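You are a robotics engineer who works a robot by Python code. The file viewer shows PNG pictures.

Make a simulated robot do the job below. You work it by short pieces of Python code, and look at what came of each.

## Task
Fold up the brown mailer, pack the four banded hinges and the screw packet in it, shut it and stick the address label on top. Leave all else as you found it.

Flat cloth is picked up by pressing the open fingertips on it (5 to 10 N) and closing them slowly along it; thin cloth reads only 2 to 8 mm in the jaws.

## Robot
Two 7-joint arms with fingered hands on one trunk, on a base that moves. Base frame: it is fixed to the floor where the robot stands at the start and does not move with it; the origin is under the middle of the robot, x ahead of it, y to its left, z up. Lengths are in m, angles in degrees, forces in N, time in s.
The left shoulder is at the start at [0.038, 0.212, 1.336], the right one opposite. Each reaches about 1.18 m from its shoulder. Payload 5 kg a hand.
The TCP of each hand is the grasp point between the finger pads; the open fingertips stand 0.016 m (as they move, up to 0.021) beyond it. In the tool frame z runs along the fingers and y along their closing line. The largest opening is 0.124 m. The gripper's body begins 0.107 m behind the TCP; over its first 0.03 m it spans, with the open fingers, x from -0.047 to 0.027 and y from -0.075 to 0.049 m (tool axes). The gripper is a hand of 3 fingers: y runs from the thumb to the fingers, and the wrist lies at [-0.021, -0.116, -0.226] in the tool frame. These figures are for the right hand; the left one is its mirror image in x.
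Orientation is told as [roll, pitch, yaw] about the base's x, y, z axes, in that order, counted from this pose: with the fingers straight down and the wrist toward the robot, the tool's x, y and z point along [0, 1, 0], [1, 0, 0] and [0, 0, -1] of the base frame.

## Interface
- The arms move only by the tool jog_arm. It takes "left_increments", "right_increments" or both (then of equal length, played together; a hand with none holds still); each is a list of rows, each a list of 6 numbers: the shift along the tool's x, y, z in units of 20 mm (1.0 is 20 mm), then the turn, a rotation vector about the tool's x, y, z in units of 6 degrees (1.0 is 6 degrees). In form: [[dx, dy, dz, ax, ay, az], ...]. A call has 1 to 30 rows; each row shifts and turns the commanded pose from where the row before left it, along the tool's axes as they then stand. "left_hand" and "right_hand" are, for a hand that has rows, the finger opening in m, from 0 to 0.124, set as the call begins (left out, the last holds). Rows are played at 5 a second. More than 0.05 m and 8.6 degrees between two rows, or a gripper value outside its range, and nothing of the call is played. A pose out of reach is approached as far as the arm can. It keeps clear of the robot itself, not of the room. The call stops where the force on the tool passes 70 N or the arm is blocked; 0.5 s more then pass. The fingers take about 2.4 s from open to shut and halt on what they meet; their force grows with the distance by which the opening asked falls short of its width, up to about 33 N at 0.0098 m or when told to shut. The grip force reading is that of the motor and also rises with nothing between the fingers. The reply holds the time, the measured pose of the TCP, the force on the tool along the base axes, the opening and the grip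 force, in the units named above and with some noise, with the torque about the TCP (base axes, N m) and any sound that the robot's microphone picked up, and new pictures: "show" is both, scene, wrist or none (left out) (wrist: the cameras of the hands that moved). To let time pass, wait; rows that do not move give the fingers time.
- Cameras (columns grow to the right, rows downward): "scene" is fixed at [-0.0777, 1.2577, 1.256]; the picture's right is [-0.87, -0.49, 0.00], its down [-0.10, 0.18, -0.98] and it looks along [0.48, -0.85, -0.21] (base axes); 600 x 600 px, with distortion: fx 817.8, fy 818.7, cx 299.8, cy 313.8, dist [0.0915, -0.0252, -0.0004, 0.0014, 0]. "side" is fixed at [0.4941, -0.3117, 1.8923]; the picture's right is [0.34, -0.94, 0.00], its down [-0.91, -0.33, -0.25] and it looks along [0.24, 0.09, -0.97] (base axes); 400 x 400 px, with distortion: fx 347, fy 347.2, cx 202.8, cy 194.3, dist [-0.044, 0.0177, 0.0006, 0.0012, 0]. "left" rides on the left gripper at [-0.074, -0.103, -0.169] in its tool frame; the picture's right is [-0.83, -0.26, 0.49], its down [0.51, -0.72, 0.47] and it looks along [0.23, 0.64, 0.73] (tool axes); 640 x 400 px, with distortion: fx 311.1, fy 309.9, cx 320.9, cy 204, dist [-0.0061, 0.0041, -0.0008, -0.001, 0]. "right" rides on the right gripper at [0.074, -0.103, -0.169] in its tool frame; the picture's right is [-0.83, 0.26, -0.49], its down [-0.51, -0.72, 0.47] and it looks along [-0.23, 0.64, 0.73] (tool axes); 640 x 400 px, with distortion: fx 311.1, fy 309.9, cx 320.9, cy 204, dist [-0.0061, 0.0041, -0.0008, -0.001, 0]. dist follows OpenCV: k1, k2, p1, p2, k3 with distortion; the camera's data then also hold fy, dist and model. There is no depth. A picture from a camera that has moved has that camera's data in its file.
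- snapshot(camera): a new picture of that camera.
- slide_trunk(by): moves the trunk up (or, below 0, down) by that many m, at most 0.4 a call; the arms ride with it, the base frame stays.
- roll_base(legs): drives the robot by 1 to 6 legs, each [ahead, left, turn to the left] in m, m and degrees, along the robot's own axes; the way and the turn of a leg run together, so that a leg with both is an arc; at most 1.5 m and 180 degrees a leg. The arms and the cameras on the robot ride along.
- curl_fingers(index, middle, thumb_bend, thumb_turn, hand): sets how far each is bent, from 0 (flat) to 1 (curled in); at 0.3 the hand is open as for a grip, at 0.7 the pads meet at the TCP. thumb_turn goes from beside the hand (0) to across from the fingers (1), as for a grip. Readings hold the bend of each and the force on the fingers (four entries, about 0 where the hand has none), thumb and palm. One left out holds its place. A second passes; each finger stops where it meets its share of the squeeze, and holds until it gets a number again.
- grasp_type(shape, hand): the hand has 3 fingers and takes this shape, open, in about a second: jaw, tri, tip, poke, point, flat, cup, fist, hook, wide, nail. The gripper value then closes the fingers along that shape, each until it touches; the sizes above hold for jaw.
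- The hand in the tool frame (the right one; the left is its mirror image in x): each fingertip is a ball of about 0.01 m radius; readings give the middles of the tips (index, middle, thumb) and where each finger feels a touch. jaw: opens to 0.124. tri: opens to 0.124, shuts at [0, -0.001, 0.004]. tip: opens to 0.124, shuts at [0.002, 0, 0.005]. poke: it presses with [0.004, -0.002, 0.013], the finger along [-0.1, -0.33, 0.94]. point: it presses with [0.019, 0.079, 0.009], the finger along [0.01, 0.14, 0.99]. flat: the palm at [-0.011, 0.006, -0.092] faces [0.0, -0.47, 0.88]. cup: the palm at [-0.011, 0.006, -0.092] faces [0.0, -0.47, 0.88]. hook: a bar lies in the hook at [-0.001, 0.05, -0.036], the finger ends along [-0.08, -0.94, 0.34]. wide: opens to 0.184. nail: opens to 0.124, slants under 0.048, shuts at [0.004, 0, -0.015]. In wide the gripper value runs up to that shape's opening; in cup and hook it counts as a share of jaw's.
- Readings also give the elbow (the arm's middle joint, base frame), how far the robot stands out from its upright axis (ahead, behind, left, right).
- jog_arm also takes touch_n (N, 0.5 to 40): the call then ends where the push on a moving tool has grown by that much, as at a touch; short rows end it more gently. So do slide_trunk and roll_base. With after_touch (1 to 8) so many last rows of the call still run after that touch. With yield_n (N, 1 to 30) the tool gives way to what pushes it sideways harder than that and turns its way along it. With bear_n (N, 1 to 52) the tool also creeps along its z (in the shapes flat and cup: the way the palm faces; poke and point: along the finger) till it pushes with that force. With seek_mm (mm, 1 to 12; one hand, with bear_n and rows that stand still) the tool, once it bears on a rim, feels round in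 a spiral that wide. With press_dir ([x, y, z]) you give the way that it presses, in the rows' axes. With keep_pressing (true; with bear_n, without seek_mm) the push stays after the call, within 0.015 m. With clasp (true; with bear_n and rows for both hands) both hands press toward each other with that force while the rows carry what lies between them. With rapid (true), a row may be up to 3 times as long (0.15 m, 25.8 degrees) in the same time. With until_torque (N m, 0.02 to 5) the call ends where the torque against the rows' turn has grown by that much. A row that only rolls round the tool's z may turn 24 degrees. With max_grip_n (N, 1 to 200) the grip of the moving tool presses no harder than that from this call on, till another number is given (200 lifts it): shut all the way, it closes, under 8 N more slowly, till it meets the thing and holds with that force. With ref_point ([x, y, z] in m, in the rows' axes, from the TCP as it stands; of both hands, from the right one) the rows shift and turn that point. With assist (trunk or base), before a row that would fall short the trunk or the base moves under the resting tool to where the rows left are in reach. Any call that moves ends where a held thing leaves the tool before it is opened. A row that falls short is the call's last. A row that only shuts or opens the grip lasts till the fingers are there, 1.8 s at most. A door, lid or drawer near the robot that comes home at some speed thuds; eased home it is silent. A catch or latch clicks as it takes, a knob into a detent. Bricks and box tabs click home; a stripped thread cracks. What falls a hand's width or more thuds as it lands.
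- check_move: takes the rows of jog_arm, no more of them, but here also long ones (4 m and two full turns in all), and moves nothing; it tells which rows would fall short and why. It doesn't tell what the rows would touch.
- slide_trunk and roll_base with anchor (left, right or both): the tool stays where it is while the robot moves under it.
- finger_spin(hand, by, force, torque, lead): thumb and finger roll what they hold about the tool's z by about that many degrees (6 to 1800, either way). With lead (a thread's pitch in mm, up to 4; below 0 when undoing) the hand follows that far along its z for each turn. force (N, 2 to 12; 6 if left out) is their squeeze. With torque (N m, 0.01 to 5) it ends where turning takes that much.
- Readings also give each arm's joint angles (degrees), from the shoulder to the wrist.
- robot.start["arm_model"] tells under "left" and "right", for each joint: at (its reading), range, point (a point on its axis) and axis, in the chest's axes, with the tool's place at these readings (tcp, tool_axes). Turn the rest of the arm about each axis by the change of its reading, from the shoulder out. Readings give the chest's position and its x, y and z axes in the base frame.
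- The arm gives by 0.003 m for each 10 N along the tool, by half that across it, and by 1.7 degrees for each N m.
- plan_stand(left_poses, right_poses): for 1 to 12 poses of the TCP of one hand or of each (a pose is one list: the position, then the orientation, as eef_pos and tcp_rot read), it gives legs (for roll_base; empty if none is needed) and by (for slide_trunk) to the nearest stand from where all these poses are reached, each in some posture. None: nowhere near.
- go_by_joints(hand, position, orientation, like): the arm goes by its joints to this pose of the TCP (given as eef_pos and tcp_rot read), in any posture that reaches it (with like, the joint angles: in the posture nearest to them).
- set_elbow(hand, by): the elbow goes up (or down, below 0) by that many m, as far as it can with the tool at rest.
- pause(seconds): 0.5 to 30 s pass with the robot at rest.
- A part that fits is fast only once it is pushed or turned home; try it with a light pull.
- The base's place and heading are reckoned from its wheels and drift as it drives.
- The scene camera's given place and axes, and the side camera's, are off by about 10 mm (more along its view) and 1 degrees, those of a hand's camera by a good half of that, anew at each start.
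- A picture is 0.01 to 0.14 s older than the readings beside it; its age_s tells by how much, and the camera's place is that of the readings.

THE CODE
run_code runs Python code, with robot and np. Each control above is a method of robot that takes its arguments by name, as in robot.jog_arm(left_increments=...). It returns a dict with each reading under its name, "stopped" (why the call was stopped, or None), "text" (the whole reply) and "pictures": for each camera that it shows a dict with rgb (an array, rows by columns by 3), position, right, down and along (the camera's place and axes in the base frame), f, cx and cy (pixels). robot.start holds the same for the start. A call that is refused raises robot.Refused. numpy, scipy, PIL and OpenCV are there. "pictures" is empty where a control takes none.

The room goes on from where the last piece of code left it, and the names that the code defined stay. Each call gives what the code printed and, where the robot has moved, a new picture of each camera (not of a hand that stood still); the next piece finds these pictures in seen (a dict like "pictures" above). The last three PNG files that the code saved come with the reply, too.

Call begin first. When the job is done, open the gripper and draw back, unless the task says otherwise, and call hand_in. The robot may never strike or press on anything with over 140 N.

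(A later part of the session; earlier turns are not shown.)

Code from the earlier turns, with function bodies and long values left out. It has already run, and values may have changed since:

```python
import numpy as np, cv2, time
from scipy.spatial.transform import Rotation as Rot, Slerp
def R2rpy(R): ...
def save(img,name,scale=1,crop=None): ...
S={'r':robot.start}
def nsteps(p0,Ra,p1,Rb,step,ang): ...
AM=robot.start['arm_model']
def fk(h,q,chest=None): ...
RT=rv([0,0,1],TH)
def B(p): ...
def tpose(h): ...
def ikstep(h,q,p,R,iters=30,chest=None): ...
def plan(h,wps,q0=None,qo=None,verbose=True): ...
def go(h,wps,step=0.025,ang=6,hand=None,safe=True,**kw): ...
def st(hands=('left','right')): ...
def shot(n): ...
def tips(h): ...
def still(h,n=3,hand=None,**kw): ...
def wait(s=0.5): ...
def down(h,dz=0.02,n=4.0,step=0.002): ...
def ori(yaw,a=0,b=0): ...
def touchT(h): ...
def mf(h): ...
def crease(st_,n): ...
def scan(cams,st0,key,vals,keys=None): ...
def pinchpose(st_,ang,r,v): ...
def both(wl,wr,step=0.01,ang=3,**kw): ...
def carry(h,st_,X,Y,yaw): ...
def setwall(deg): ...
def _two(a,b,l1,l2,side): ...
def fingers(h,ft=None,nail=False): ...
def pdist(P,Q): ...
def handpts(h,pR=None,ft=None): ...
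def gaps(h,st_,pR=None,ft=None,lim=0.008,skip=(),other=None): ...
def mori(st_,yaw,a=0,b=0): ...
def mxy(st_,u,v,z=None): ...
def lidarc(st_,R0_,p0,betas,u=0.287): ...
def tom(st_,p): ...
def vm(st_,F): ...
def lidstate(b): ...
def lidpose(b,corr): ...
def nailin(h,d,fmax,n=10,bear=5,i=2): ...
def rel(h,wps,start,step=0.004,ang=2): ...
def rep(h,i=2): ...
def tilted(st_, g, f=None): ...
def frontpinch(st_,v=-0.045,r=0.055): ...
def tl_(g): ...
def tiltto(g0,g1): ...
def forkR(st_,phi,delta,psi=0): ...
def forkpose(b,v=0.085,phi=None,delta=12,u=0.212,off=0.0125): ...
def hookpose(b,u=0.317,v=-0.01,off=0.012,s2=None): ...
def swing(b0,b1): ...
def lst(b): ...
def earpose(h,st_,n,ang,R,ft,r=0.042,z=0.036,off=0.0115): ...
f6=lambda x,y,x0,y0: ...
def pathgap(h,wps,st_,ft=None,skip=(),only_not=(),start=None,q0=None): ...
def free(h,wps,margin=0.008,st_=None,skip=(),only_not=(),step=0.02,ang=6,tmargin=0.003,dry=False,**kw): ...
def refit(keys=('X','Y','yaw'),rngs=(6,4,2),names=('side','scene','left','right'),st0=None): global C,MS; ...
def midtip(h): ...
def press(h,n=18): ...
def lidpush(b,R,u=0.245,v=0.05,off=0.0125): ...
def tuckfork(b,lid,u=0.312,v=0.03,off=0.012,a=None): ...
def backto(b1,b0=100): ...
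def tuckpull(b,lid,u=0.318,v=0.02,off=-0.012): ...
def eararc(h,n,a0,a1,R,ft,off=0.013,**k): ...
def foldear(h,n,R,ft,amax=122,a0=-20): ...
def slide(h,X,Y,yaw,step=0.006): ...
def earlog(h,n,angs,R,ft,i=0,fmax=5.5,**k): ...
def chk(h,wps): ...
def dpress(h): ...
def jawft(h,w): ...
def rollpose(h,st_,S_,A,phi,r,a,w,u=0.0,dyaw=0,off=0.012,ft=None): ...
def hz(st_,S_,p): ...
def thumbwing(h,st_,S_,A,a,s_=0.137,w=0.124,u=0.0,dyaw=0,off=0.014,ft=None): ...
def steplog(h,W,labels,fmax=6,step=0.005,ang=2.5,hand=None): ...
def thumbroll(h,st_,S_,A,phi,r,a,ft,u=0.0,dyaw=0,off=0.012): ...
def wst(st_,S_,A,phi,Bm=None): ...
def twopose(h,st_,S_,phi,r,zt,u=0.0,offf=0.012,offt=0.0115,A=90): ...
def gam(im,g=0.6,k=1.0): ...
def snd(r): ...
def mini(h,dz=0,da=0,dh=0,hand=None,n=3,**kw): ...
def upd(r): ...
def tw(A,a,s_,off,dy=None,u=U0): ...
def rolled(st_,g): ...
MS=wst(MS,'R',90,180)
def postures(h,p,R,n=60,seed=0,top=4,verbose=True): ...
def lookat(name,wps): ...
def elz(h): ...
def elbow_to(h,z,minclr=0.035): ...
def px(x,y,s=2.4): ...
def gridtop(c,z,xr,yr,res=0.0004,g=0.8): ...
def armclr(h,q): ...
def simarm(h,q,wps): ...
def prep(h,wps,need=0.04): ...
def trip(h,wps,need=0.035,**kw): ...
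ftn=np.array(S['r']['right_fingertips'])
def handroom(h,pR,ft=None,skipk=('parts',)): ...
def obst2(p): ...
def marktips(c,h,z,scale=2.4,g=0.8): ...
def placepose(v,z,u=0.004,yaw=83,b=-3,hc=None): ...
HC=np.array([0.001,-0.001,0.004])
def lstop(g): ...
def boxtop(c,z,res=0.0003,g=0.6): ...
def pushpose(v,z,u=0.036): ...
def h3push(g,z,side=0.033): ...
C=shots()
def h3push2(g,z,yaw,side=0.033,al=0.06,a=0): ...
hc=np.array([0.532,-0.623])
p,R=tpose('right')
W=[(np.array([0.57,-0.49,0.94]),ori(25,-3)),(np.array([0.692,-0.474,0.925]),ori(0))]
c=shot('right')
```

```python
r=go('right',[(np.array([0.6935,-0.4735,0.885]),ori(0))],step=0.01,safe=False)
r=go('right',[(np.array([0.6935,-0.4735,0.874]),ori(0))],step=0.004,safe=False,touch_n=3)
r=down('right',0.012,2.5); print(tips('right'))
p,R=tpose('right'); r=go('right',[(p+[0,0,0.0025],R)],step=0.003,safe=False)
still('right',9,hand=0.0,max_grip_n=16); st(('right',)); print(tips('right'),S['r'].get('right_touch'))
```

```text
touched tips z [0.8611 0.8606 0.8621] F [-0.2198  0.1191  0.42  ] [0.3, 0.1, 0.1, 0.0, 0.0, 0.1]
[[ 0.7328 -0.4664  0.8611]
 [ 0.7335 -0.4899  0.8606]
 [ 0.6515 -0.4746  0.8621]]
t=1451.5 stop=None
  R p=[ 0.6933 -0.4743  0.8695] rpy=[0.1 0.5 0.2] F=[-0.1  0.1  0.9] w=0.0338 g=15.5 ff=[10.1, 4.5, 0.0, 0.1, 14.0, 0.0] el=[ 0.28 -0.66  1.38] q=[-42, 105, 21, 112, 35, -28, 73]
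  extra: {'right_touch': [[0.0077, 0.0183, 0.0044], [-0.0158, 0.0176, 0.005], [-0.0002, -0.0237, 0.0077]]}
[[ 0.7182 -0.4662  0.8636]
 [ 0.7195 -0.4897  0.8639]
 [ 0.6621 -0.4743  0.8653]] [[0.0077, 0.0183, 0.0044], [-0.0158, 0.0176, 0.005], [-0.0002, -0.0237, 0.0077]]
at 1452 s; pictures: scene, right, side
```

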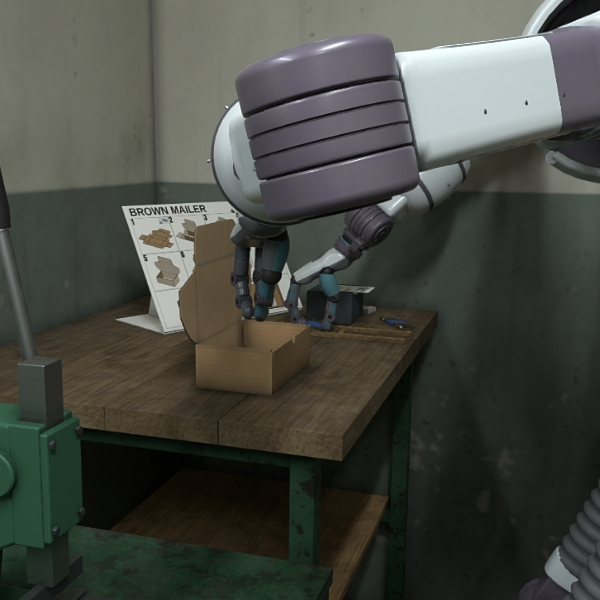

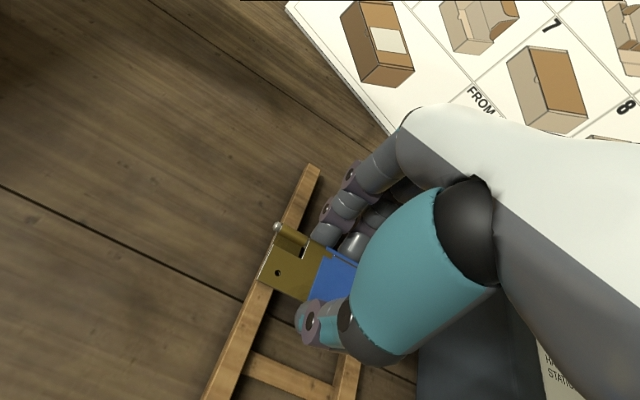

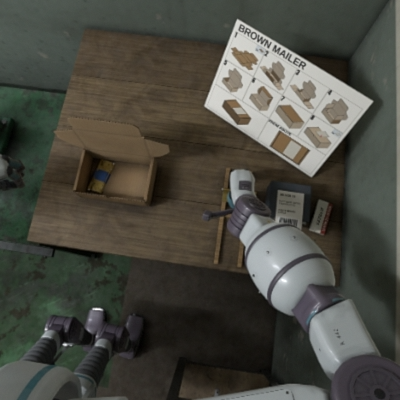

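```python
HC=np.array([-0.0107,-0.003,0.005])
p,R=tpose('right'); r=go('right',[(p+[0,0,0.012],R)],step=0.004,safe=False); r=go('right',[(p+[0,0,0.06],R)],step=0.01,safe=False); st(('right',))
W=[(np.array([0.66,-0.40,0.95]),ori(25,0,0)),(np.array([0.66,-0.30,0.97]),ori(72,0,-3)),placepose(-0.016,0.11,u=0.004,yaw=84)]
trip('right',W,tmargin=-0.01,step=0.015,ang=5); st(('right',))
refit(('X','Y','yaw','lid','dustR','dustL'),rngs=(4,3,2)); c=C['right']
save(marktips(c,'right',0.858),'a.png'); save(boxtop(C['side'],0.862),'b.png')
for z in (0.06,0.04,0.02,0.007): print(z,gaps('right',MS,placepose(-0.016,z,u=0.004,yaw=84)),gaps('right',MS,placepose(-0.016,z,u=0.004,yaw=84),ft=jawft('right',0.047)))
```

```text
t=1454.0 stop=None
  R p=[ 0.6934 -0.4731  0.9284] rpy=[0.1 0.6 0.2] F=[ 0.4  0.6 -1.1] w=0.0238 g=16.2 ff=[9.1, 4.5, 0.0, 0.0, 14.8, 0.1] el=[ 0.25 -0.67  1.39] q=[-27, 103, 13, 116, 47, -32, 62]
  extra: {'right_touch': [[0.008, 0.0116, 0.0063], [-0.016, 0.0141, 0.0053], [-0.007, -0.0274, 0.0131]]}
prep dz 0.06 clr 0.080 marg 13 err 0.0000
prep dz -0.12 clr 0.079 marg 12 err 0.0000
t=1465.2 stop=None
  R p=[ 0.6845 -0.1196  0.9687] rpy=[-3.2  0.  83.7] F=[-0.5  0.1 -1. ] w=0.0229 g=16.3 ff=[9.8, 4.1, 0.1, 0.0, 14.8, 0.0] el=[ 0.48 -0.52  1.46] q=[-49, 136, 38, 115, -51, 20, 126]
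  extra: {'right_touch': [[0.0082, 0.0129, 0.0072], [-0.0161, 0.0137, 0.007], [-0.0069, -0.0274, 0.0149]]}
fit {'X': 0.6886, 'Y': -0.1069, 'yaw': -0.1, 'lid': -2.8, 'dustR': 0.0, 'dustL': 0.9} n [291, 363, 334, 192] med 0.44
0.06 {} {}
0.04 {} {}
0.02 {'floor': ('idxtip', 7)} {'floor': ('idxtip', 7)}
0.007 {'floor': ('idxtip', -6), 'table': ('idxtip', -4)} {'floor': ('idxtip', -6), 'table': ('idxtip', -4)}
at 1465 s; pictures: scene, right, side, a.png, b.png
```

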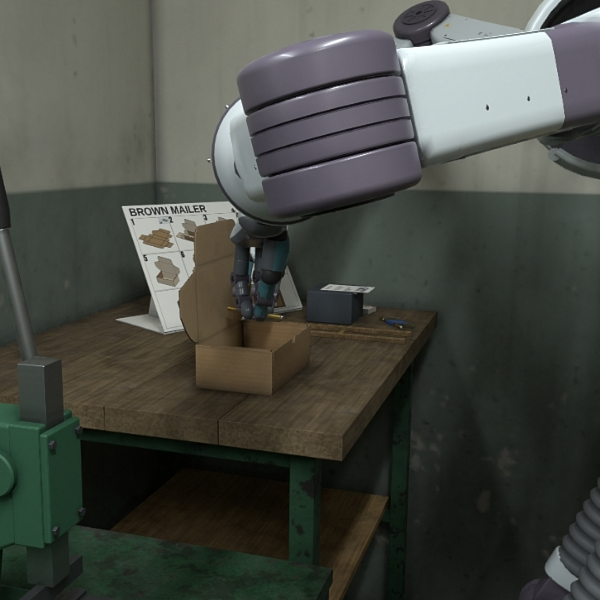

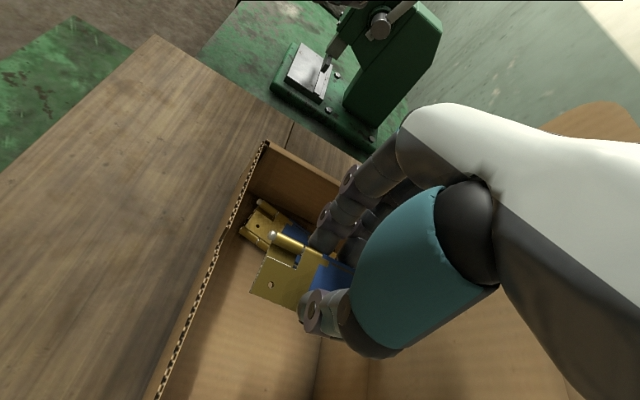

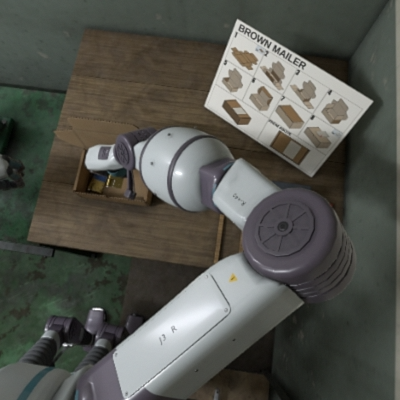

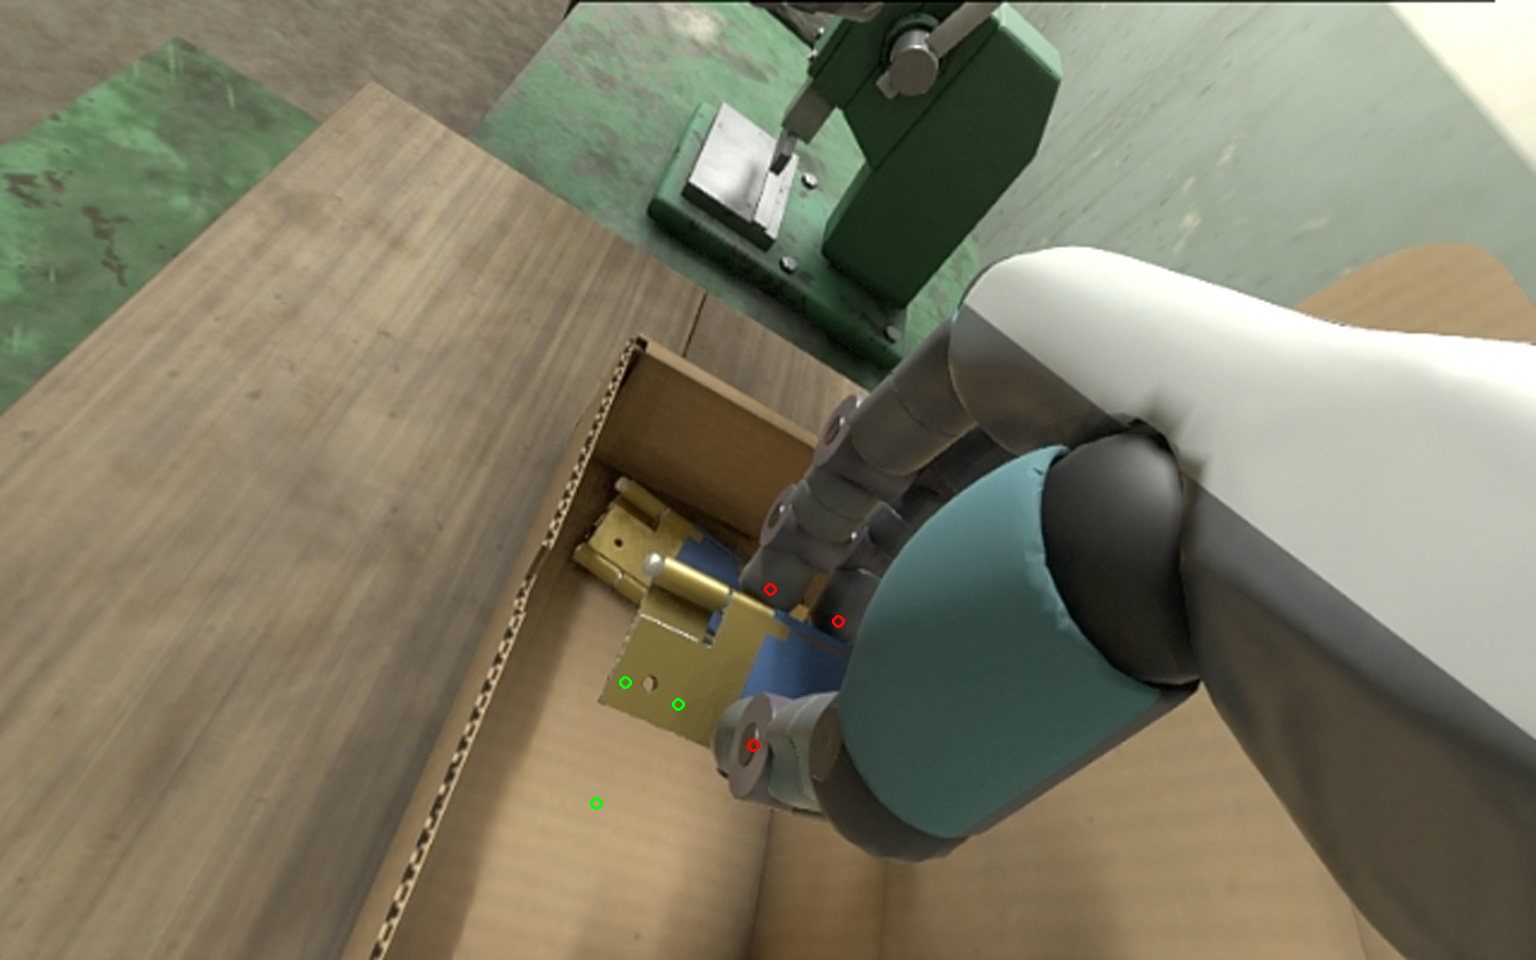

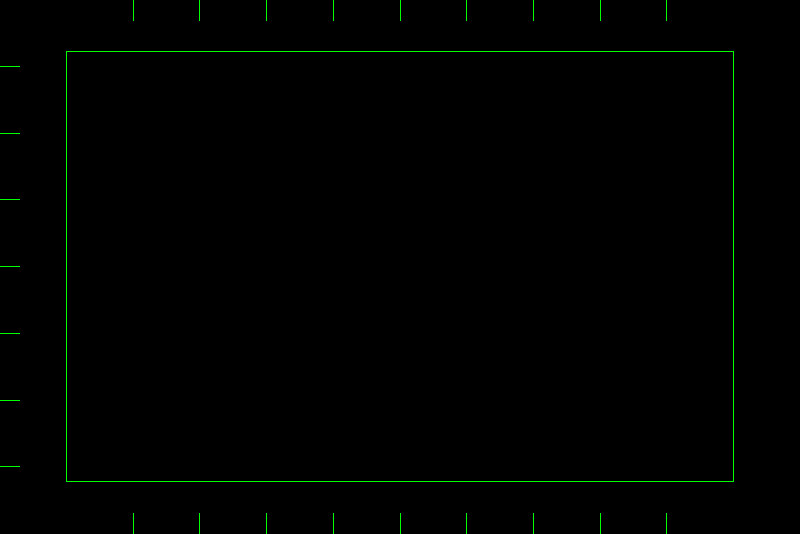

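```python
HC=np.array([-0.0107,-0.007,0.011])
free('right',[placepose(-0.02,0.06,u=0.004,yaw=84)],margin=0.003,step=0.01)
c=shot('right'); save(marktips(c,'right',0.858),'a.png'); st(('right',))
free('right',[placepose(-0.02,0.022,u=0.004,yaw=84)],margin=0.002,step=0.006,touch_n=3)
r=down('right',0.022,2.5); st(('right',)); print(np.round([tom(MS,t) for t in tips('right')],4))
c=shot('right'); save(marktips(c,'right',0.858),'b.png')
```

```text
t=1466.7 stop=None
  R p=[ 0.6825 -0.1189  0.9227] rpy=[-3.2  0.  83.7] F=[-0.5  0.2 -1.6] w=0.0229 g=16.1 ff=[9.9, 4.1, 0.1, 0.0, 14.9, 0.0] el=[ 0.49 -0.52  1.43] q=[-54, 137, 37, 113, -53, 17, 125]
  extra: {'right_touch': [[0.008, 0.0134, 0.0067], [-0.016, 0.014, 0.0069], [-0.0053, -0.0267, 0.0147]]}
touched tips z [0.8648 0.8661 0.8672] F [ 0.1123 -0.0959  0.2   ] [10.2, 3.2, 0.1, 0.0, 15.3, 0.1]
t=1471.6 stop=None
  R p=[ 0.6813 -0.1189  0.8709] rpy=[-2.7  0.2 84.1] F=[ 0.1 -0.1  0.2] w=0.0223 g=15.8 ff=[10.2, 3.2, 0.1, 0.0, 15.3, 0.1] el=[ 0.51 -0.51  1.4 ] q=[-59, 138, 38, 110, -52, 14, 122]
  extra: {'right_touch': [[0.0074, 0.0138, 0.0073], [-0.0158, 0.0136, 0.0067], [-0.0064, -0.0279, 0.0146]]}
[[-0.0123  0.0087  0.0128]
 [ 0.0102  0.0074  0.0141]
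 [-0.0106 -0.0372  0.0152]]
at 1472 s; pictures: scene, right, side, a.png, b.png
```

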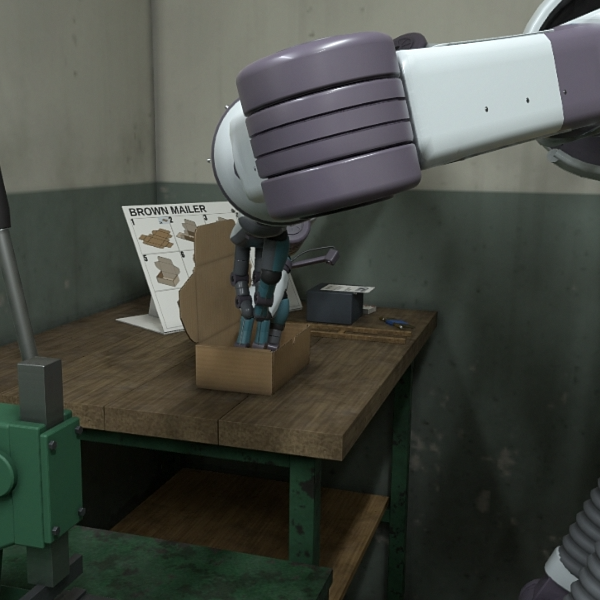

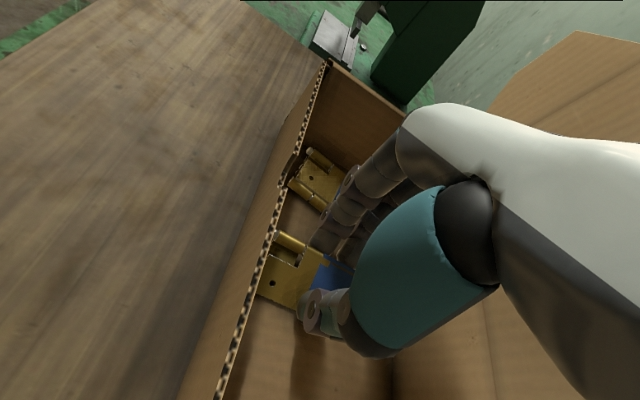

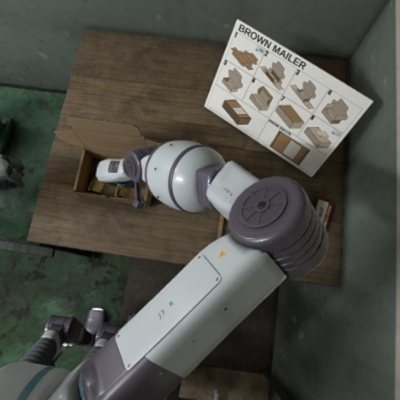

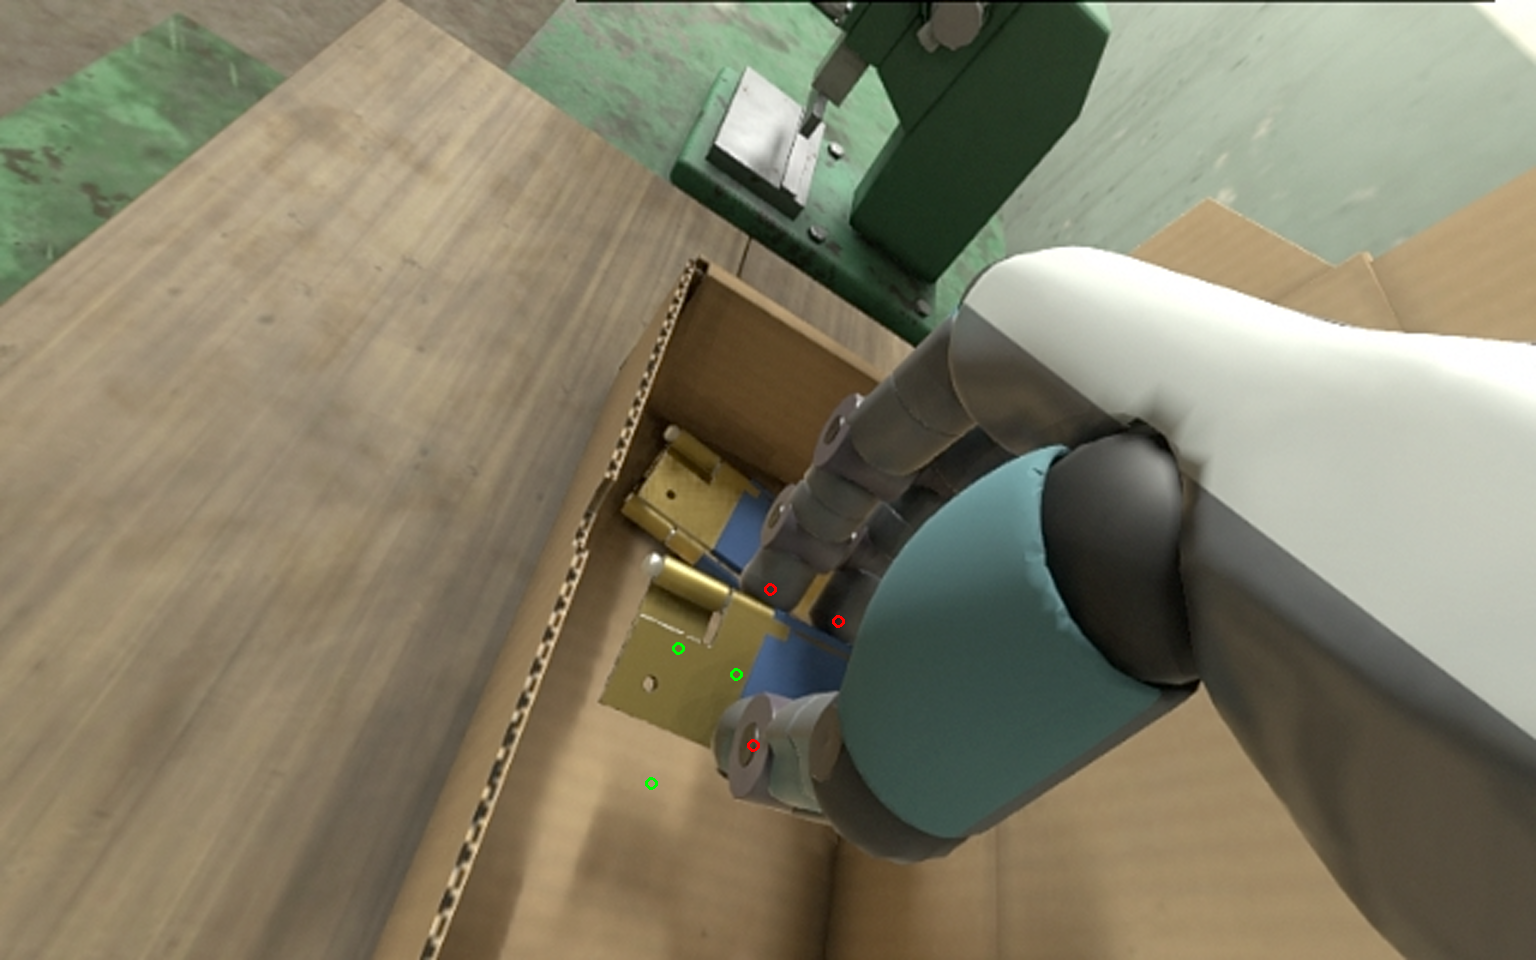

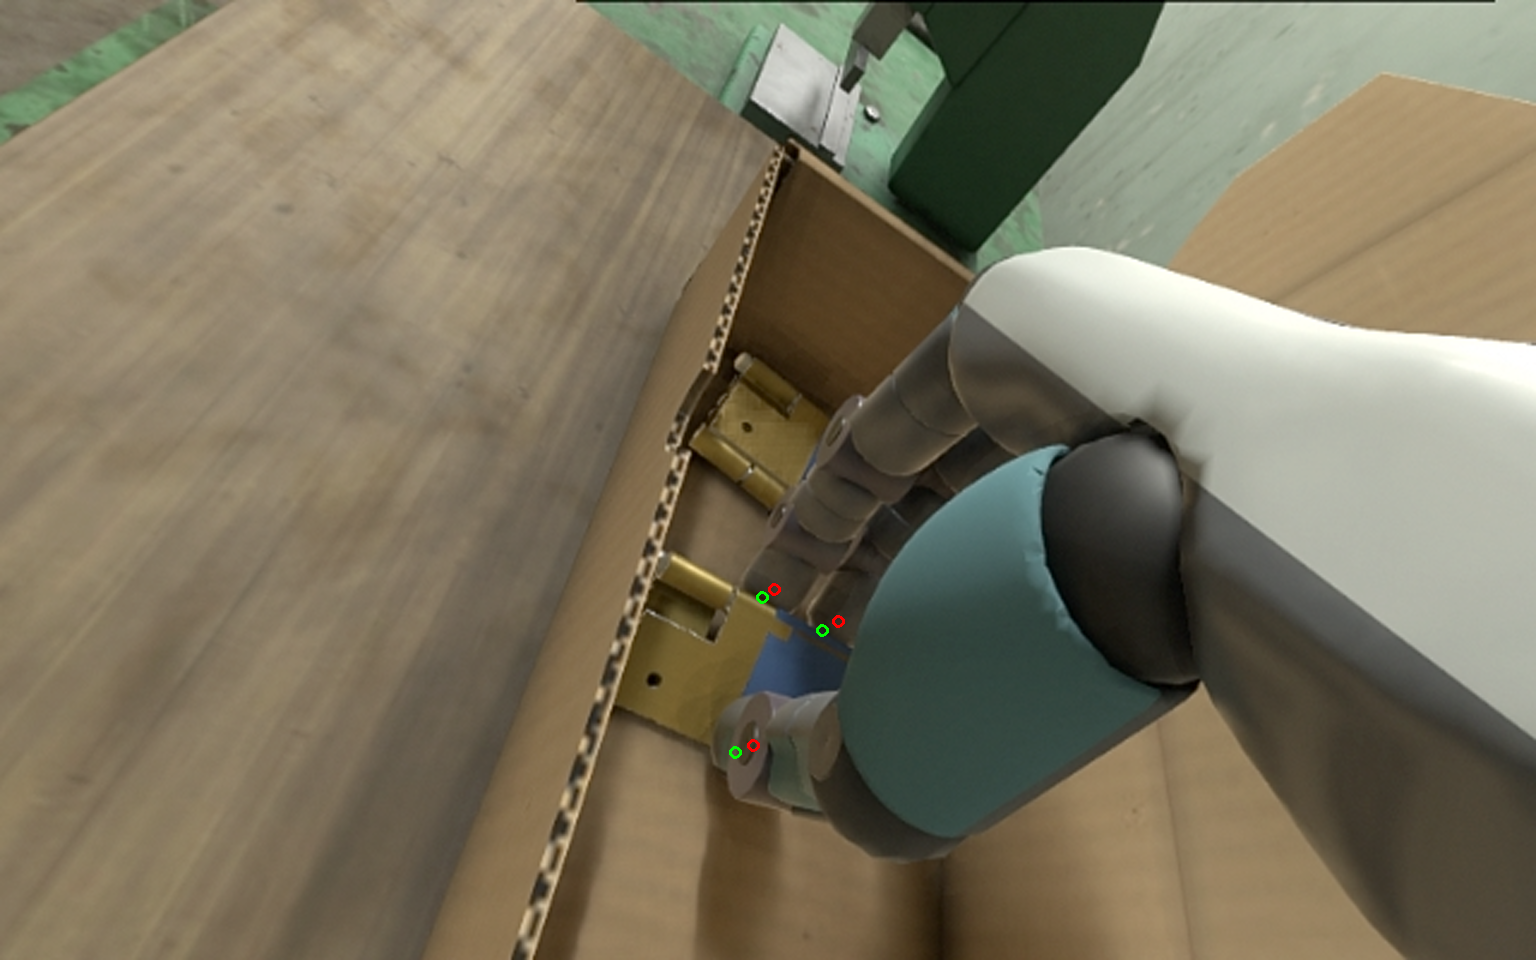

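```python
still('right',6,hand=0.044); st(('right',)); print(gaps('right',MS))
p,R=tpose('right'); r=go('right',[(p+[0,0,0.02],R)],step=0.005,safe=False)
free('right',[(p+[0,0,0.10],R)],margin=0.002,step=0.012)
c=shot('right'); save(boxtop(c,0.006),'a.png')
trip('right',[(np.array([0.66,-0.30,0.97]),ori(72,0,-3)),(np.array([0.57,-0.42,0.94]),ori(35))],tmargin=-0.01,step=0.02,ang=5)
upd(robot.grasp_type(shape='nail',hand='right')); still('right',6,hand=0.049,max_grip_n=10); wait(1.5); st(('right',)); print(S['r']['right_fingertips'])
save(boxtop(shot('side'),0.008),'b.png')
```

```text
t=1473.9 stop=None
  R p=[ 0.6814 -0.1189  0.871 ] rpy=[-2.9  0.1 84.1] F=[-0.   0.   0.3] w=0.0435 g=0.1 ff=[0.1, 0.0, 0.0, 0.0, 0.0, 0.0] el=[ 0.51 -0.51  1.4 ] q=[-59, 138, 38, 110, -52, 14, 122]
{'floor': ('idxtip', 2)}
t=1486.8 stop=None
  R p=[ 0.5689 -0.4202  0.9424] rpy=[-0.5 -0.1 34.6] F=[-0.1  0.   0.1] w=0.0489 g=0.0 ff=[0.0, 0.0, 0.0, 0.1, 0.0, 0.0] el=[ 0.27 -0.62  1.54] q=[-8, 121, -24, 126, -59, -4, 149]
[[0.0032, 0.0343, -0.0143], [-0.0125, -0.0037, -0.057], [0.0019, -0.0348, -0.0159]]
at 1487 s; pictures: scene, right, side, a.png, b.png
```

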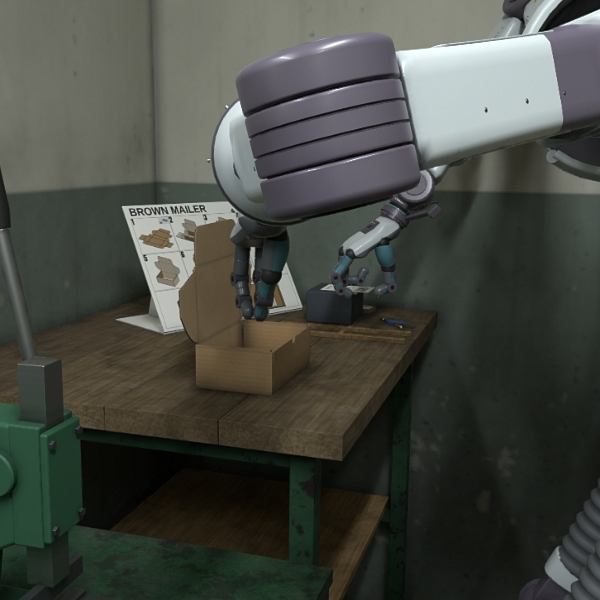

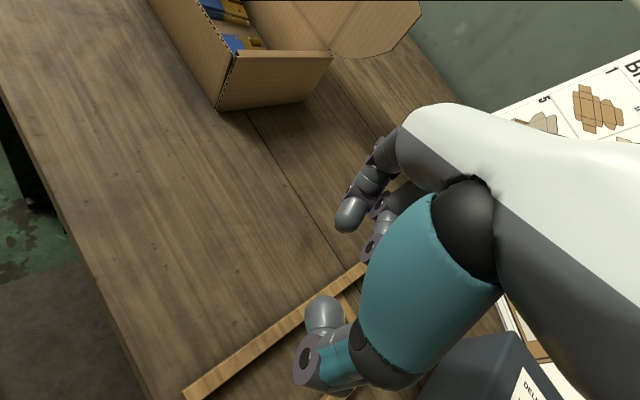

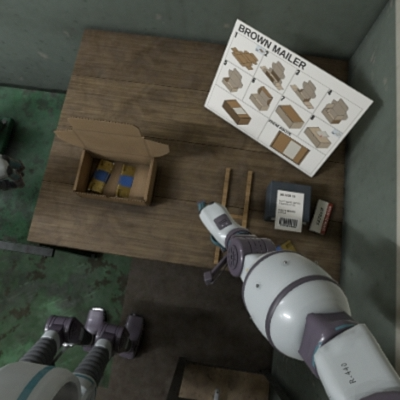

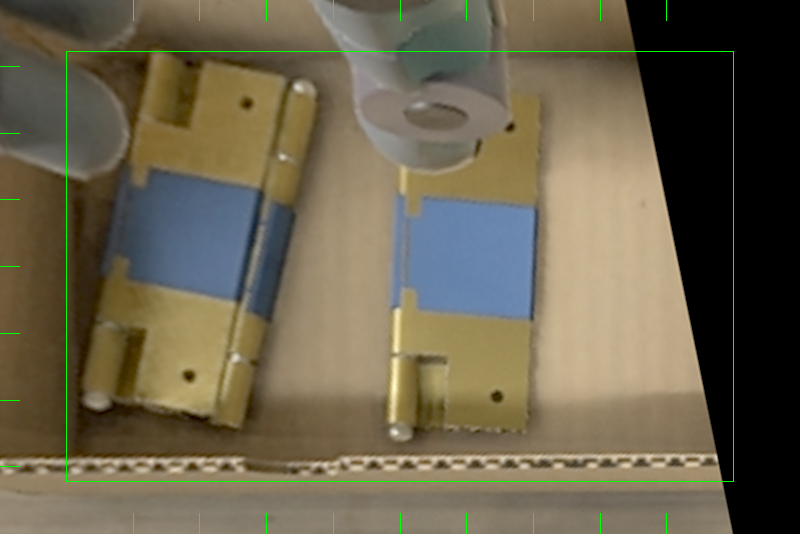

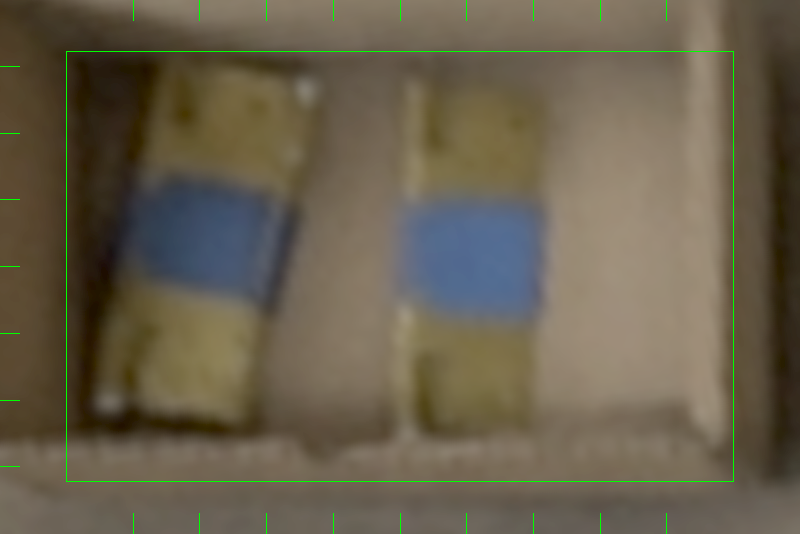

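```python
ftn=np.array(S['r']['right_fingertips']); hc=np.array([0.532,-0.623])
def nailpose(c,yaw,z,a=0,b=0):
    R=ori(yaw,a,b); return np.array([c[0],c[1],z])-R@((ftn[0]+ftn[2])/2),R
W=[nailpose((0.52,-0.56),38,0.93,-3),nailpose(hc,38,0.90,-3),nailpose(hc,38,0.8605,-3)]
for w in W: print(handroom('right',w))
plan('right',W); print(simarm('right',S['r']['right_joint angles'],W)); print(AM['right']['range'])
```

```text
{}
{'label': ('idx1', 6)}
{'label': ('mid0', 10)}
plan right: err 0.0001 room -0.026 ('elbow', 'rack') other 0.471 ('upper', 'upper') jmarg 21(j4) q=[55, 99, -82, 98, -27, 27, 90] elbow=[ 0.12 -0.68  1.37]
(np.float64(-0.026130755888384732), np.float64(6.17296435535603e-05), np.float64(27.11534876969941), array([ 55.4657,  98.5439, -82.3687,  98.3935, -26.8609,  26.6841,  89.859 ]))
[[-66.0, 170.0], [-23.0, 147.0], [-147.0, 147.0], [2.0, 144.0], [-164.0, 164.0], [-115.0, 115.0], [-172.0, 172.0]]
at 1487 s; pictures: none, as the robot has not moved
```

```python
pH=nailpose((0.53,-0.50),38,0.96,-3)
out=postures('right',*pH,n=50,top=6)
def jointsim(h,q0,q1,n=20):
    c=9; zmin=9; dev=0; t0=fk(h,q0)[0]; t1=fk(h,q1)[0]; amax=0; T0=fk(h,q0)[1]
    for s in np.linspace(0,1,n):
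        q=np.array(q0)*(1-s)+np.array(q1)*s; t,T,_,_=fk(h,q); c=min(c,armclr(h,q)); zmin=min(zmin,t[2]); dev=max(dev,np.linalg.norm(t-(t0*(1-s)+t1*s))); amax=max(amax,np.degrees(np.linalg.norm(Rot.from_matrix(T0.T@T).as_rotvec())))
    return np.round([c,zmin,dev,amax],3)
q0=np.array(S['r']['right_joint angles'])
q1,e=ikstep('right',np.array([-15,121,-30,118,55,20,32.]),B(pH[0]),RT@pH[1],iters=60); print(np.round(q1),e,jointsim('right',q0,q1),armclr('right',q1))
print(simarm('right',q1,W))
```

```text
clr 0.043 ('upper', 'rack') marg 24 q=[16, 114, -46, 120, 0, 12, 77] el=[ 0.17 -0.65  1.51]
  clr 0.032 ('elbow', 'rack') marg 24 q=[20, 112, -49, 120, -13, 13, 89] el=[ 0.16 -0.66  1.5 ]
  clr 0.015 ('elbow', 'rack') marg 24 q=[27, 110, -53, 120, -28, 14, 103] el=[ 0.14 -0.66  1.48]
  clr 0.010 ('elbow', 'rack') marg 24 q=[29, 110, -54, 120, -32, 14, 106] el=[ 0.13 -0.66  1.47]
  clr 0.007 ('elbow', 'rack') marg 24 q=[30, 110, -55, 120, -34, 14, 108] el=[ 0.13 -0.67  1.47]
  clr 0.007 ('elbow', 'rack') marg 24 q=[30, 110, -55, 120, -35, 15, 109] el=[ 0.13 -0.67  1.47]
[ -4. 125. -38. 120.  56.  20.  27.] 3.3895819479204025e-06 [ 0.068  0.924  0.047 10.189] 0.06767498888106288
(np.float64(0.03346732657903047), np.float64(3.692291897096706e-05), np.float64(23.00815934108229), array([-21.6317, 116.2275, -31.8989,  98.3902,  46.566 ,  32.0208,  32.5354]))
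at 1487 s; pictures: none, as the robot has not moved
```

```python
p,R=tpose('right'); r=go('right',[(p+[0,0,0.06],R)],step=0.02)
pH=nailpose((0.53,-0.48),38,1.02,-3)
q0=np.array(S['r']['right_joint angles']); q1,e=ikstep('right',np.array([-12,125,-32,124,65,15,22.]),B(pH[0]),RT@pH[1],iters=60); js=jointsim('right',q0,q1); print(np.round(q1),e,js)
W=[nailpose((0.52,-0.56),38,0.93,-3),nailpose(hc+[-0.006,0],38,0.90,-3),nailpose(hc,38,0.8605,-3)]
print(simarm('right',q1,W))
assert js[0]>0.05 and js[1]>0.96 and e<1e-3
r=upd(robot.go_by_joints(hand='right',position=B(pH[0]).tolist(),orientation=[float(x) for x in R2rpy(RT@pH[1])],like=q1.tolist())); st(('right',))
```

```text
[ -3. 135. -40. 125.  63.  26.  26.] 3.677355435556619e-06 [ 0.06   0.985  0.055 11.981]
(np.float64(0.03634661895767406), np.float64(4.543844087181155e-05), np.float64(14.159681488115268), array([-25.2429, 118.8666, -31.61  ,  98.3483,  52.5054,  34.5691,  28.6228]))
t=1491.6 stop=None
  R p=[ 0.5328 -0.4823  1.0037] rpy=[ 0.  -3.  38.1] F=[-0.5 -0.5 -0.9] w=0.0489 g=0.1 ff=[0.0, 0.0, 0.1, 0.0, 0.1, 0.1] el=[ 0.27 -0.56  1.63] q=[-3, 134, -40, 124, 61, 24, 28]
at 1492 s; pictures: scene, right, side
```

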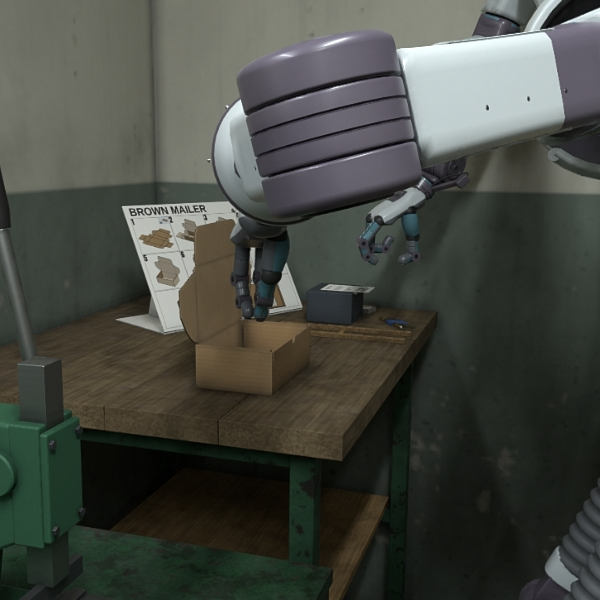

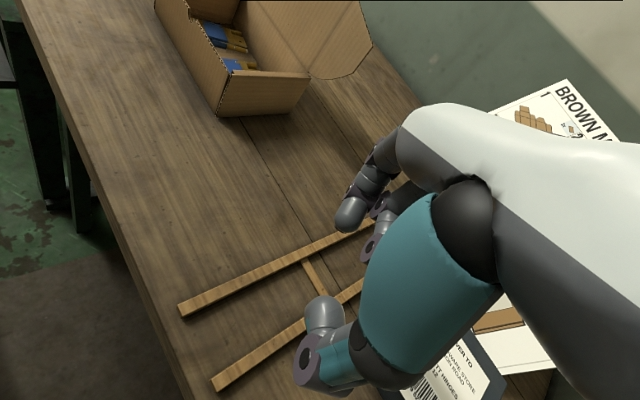

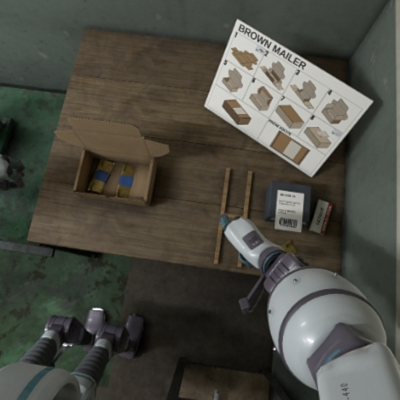

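```python
def roompath(h,W,ft=None):
    p,R=tpose(h); worst={}
    for a,A in W:
        n=nsteps(p,R,a,A,0.004,3); w=Rot.from_matrix(R.T@A).as_rotvec()
        for i in range(1,n+1):
            for k,v in handroom(h,(p+(a-p)*i/n,R@Rot.from_rotvec(w*i/n).as_matrix()),ft=ft).items():
                if k not in worst or v[1]<worst[k][1]: worst[k]=v
        p,R=a,A
    return worst
W=[nailpose((0.51,-0.56),38,0.90,-3),nailpose(hc+[-0.010,0],38,0.885,-3)]
rp=roompath('right',W); print(rp, simarm('right',S['r']['right_joint angles'],W)[:3]); assert all(v[1]>8 for v in rp.values())
trip('right',W,need=0.03,tmargin=-0.02,step=0.012,ang=5); st(('right',))
c=shot('right'); save(marktips(c,'right',0.856),'a.png'); save(gridtop(c,0.856,(0.45,0.65),(-0.72,-0.52),res=0.0003),'b.png')
```

```text
{'label': ('idx1', 13)} (np.float64(0.03712155607302299), np.float64(1.8704047581977972e-05), np.float64(16.361529796177848))
prep dz 0.00 clr 0.037 marg 27 err 0.0000
t=1496.5 stop=None
  R p=[ 0.5248 -0.6233  0.8695] rpy=[-0.  -3.1 37.7] F=[-0.3  0.7 -1.2] w=0.0489 g=0.1 ff=[0.0, 0.0, 0.0, 0.1, 0.0, 0.0] el=[ 0.3  -0.63  1.5 ] q=[-19, 120, -37, 101, 52, 35, 29]
at 1496 s; pictures: scene, right, side, a.png, b.png
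```

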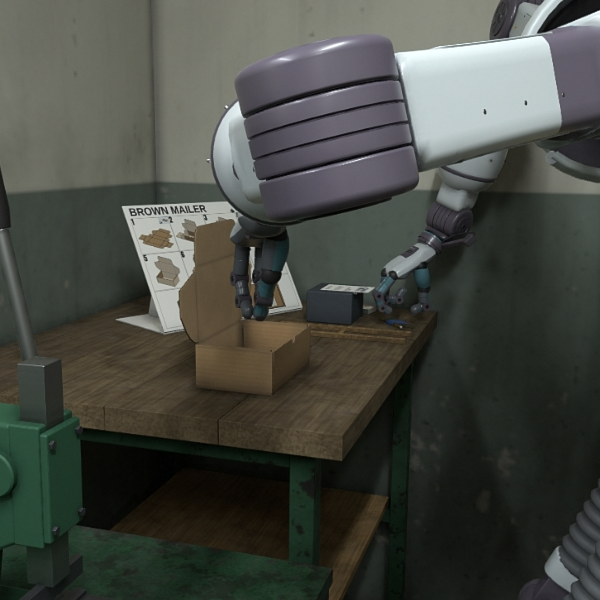

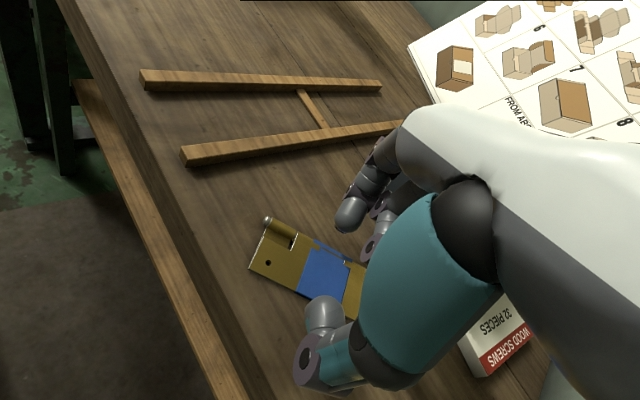

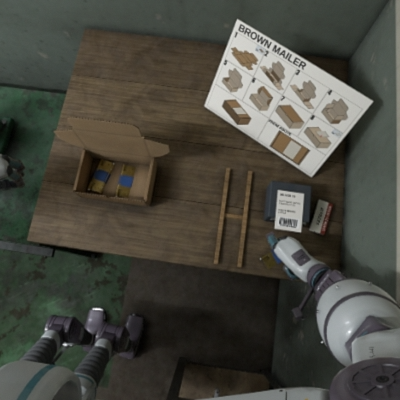

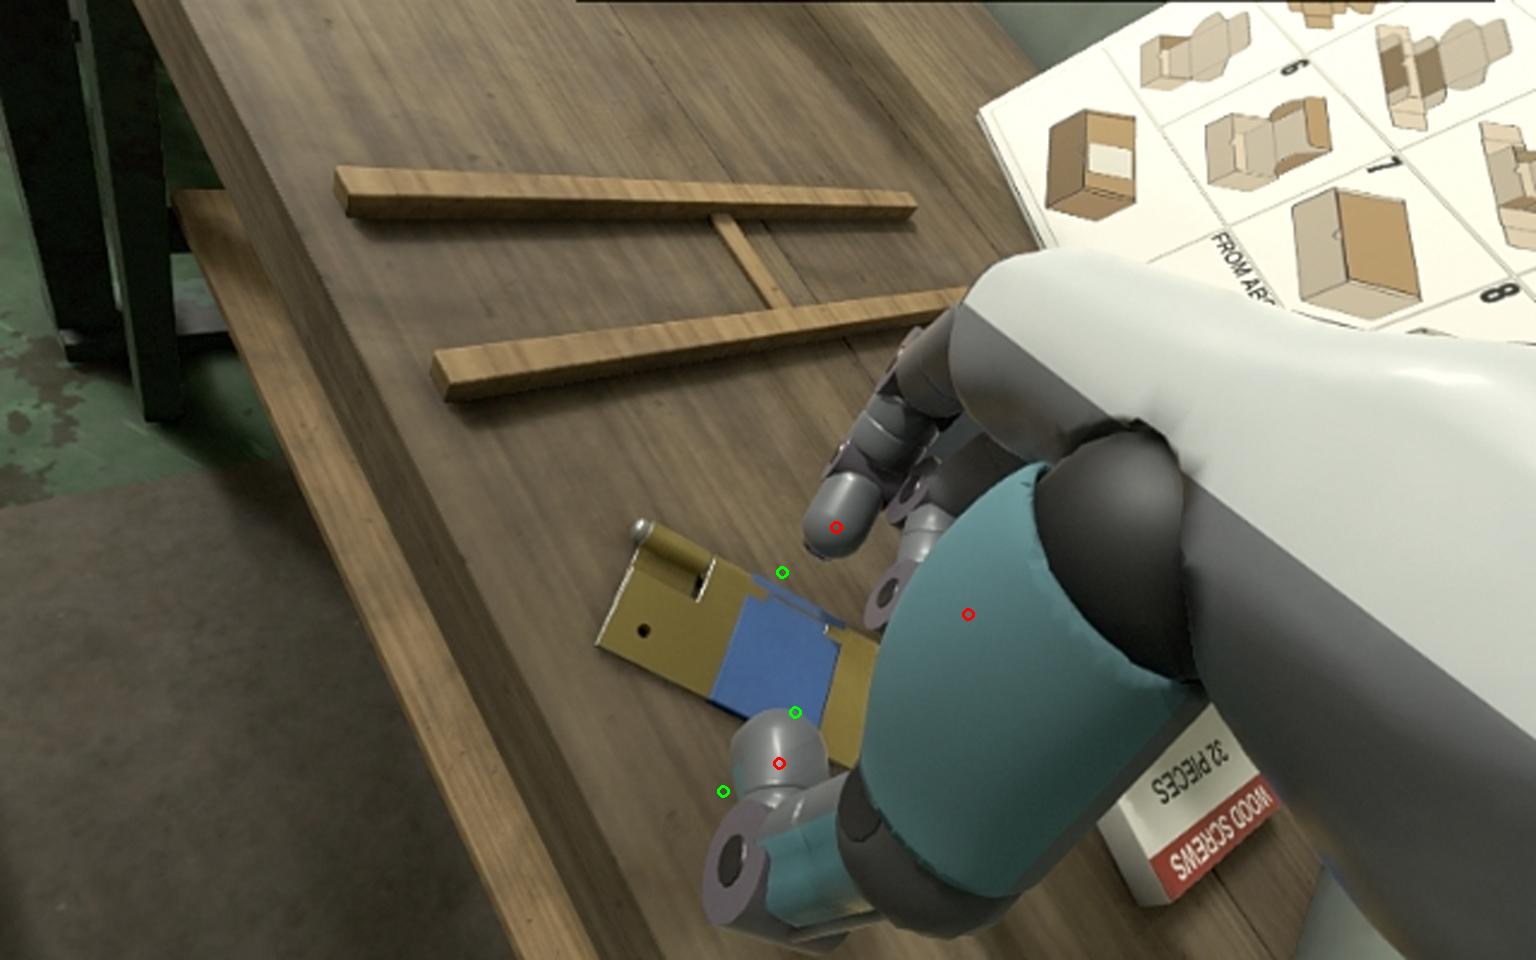

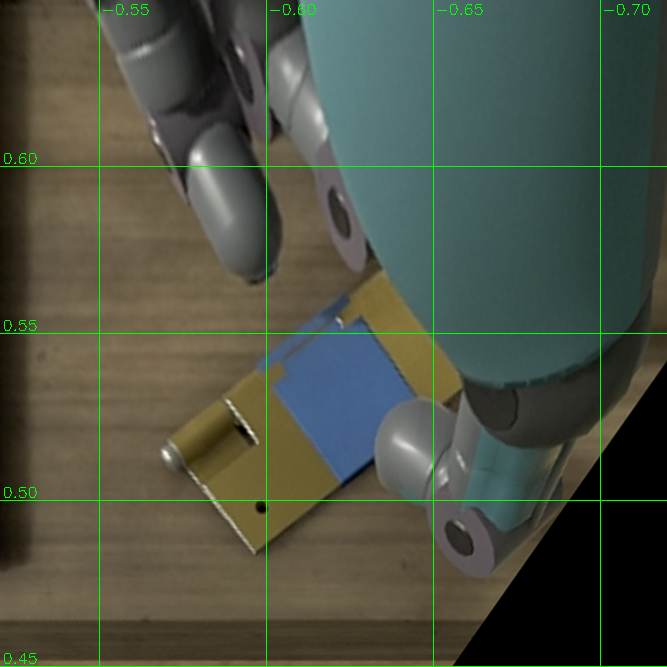

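```python
hc=np.array([0.5325,-0.6228])
W=[nailpose(hc+[-0.002,0],38,0.874,-1.5),nailpose(hc,38,0.868,-1.5)]
print(roompath('right',W+[nailpose(hc,38,0.8605,-1.5)]))
r=go('right',W,step=0.004,safe=False,touch_n=3)
r=down('right',0.012,3); print(tips('right'))
c=shot('right'); save(marktips(c,'right',0.856),'a.png')
assert tips('right')[[0,2],2].max()<0.8635
still('right',9,hand=0.0,max_grip_n=11,bear_n=3); st(('right',)); print(S['r']['right_fingertips'])
c=shot('right'); save(marktips(c,'right',0.856),'b.png')
```

```text
{'label': ('idx0', 7)}
touched tips z [0.8607 0.9034 0.8615] F [-0.0969 -0.3064  0.38  ] [0.0, 0.0, 0.0, 0.1, 0.3, 0.0]
[[ 0.5595 -0.601   0.8607]
 [ 0.5387 -0.6365  0.9034]
 [ 0.5038 -0.6442  0.8615]]
t=1503.2 stop=None
  R p=[ 0.5349 -0.6237  0.8466] rpy=[-0.2 -1.3 38. ] F=[-0.5 -0.7  3.1] w=0.0346 g=11.6 ff=[10.8, 0.0, 0.0, 0.0, 11.7, 0.0] el=[ 0.31 -0.64  1.48] q=[-24, 119, -32, 99, 50, 32, 31]
  extra: {'right_touch': [[0.0019, 0.0203, -0.0095], None, [-0.0026, -0.0221, -0.0066]]}
[[0.0037, 0.0274, -0.0146], [-0.0128, -0.0022, -0.0707], [0.003, -0.0284, -0.0159]]
at 1503 s; pictures: scene, right, side, a.png, b.png
```

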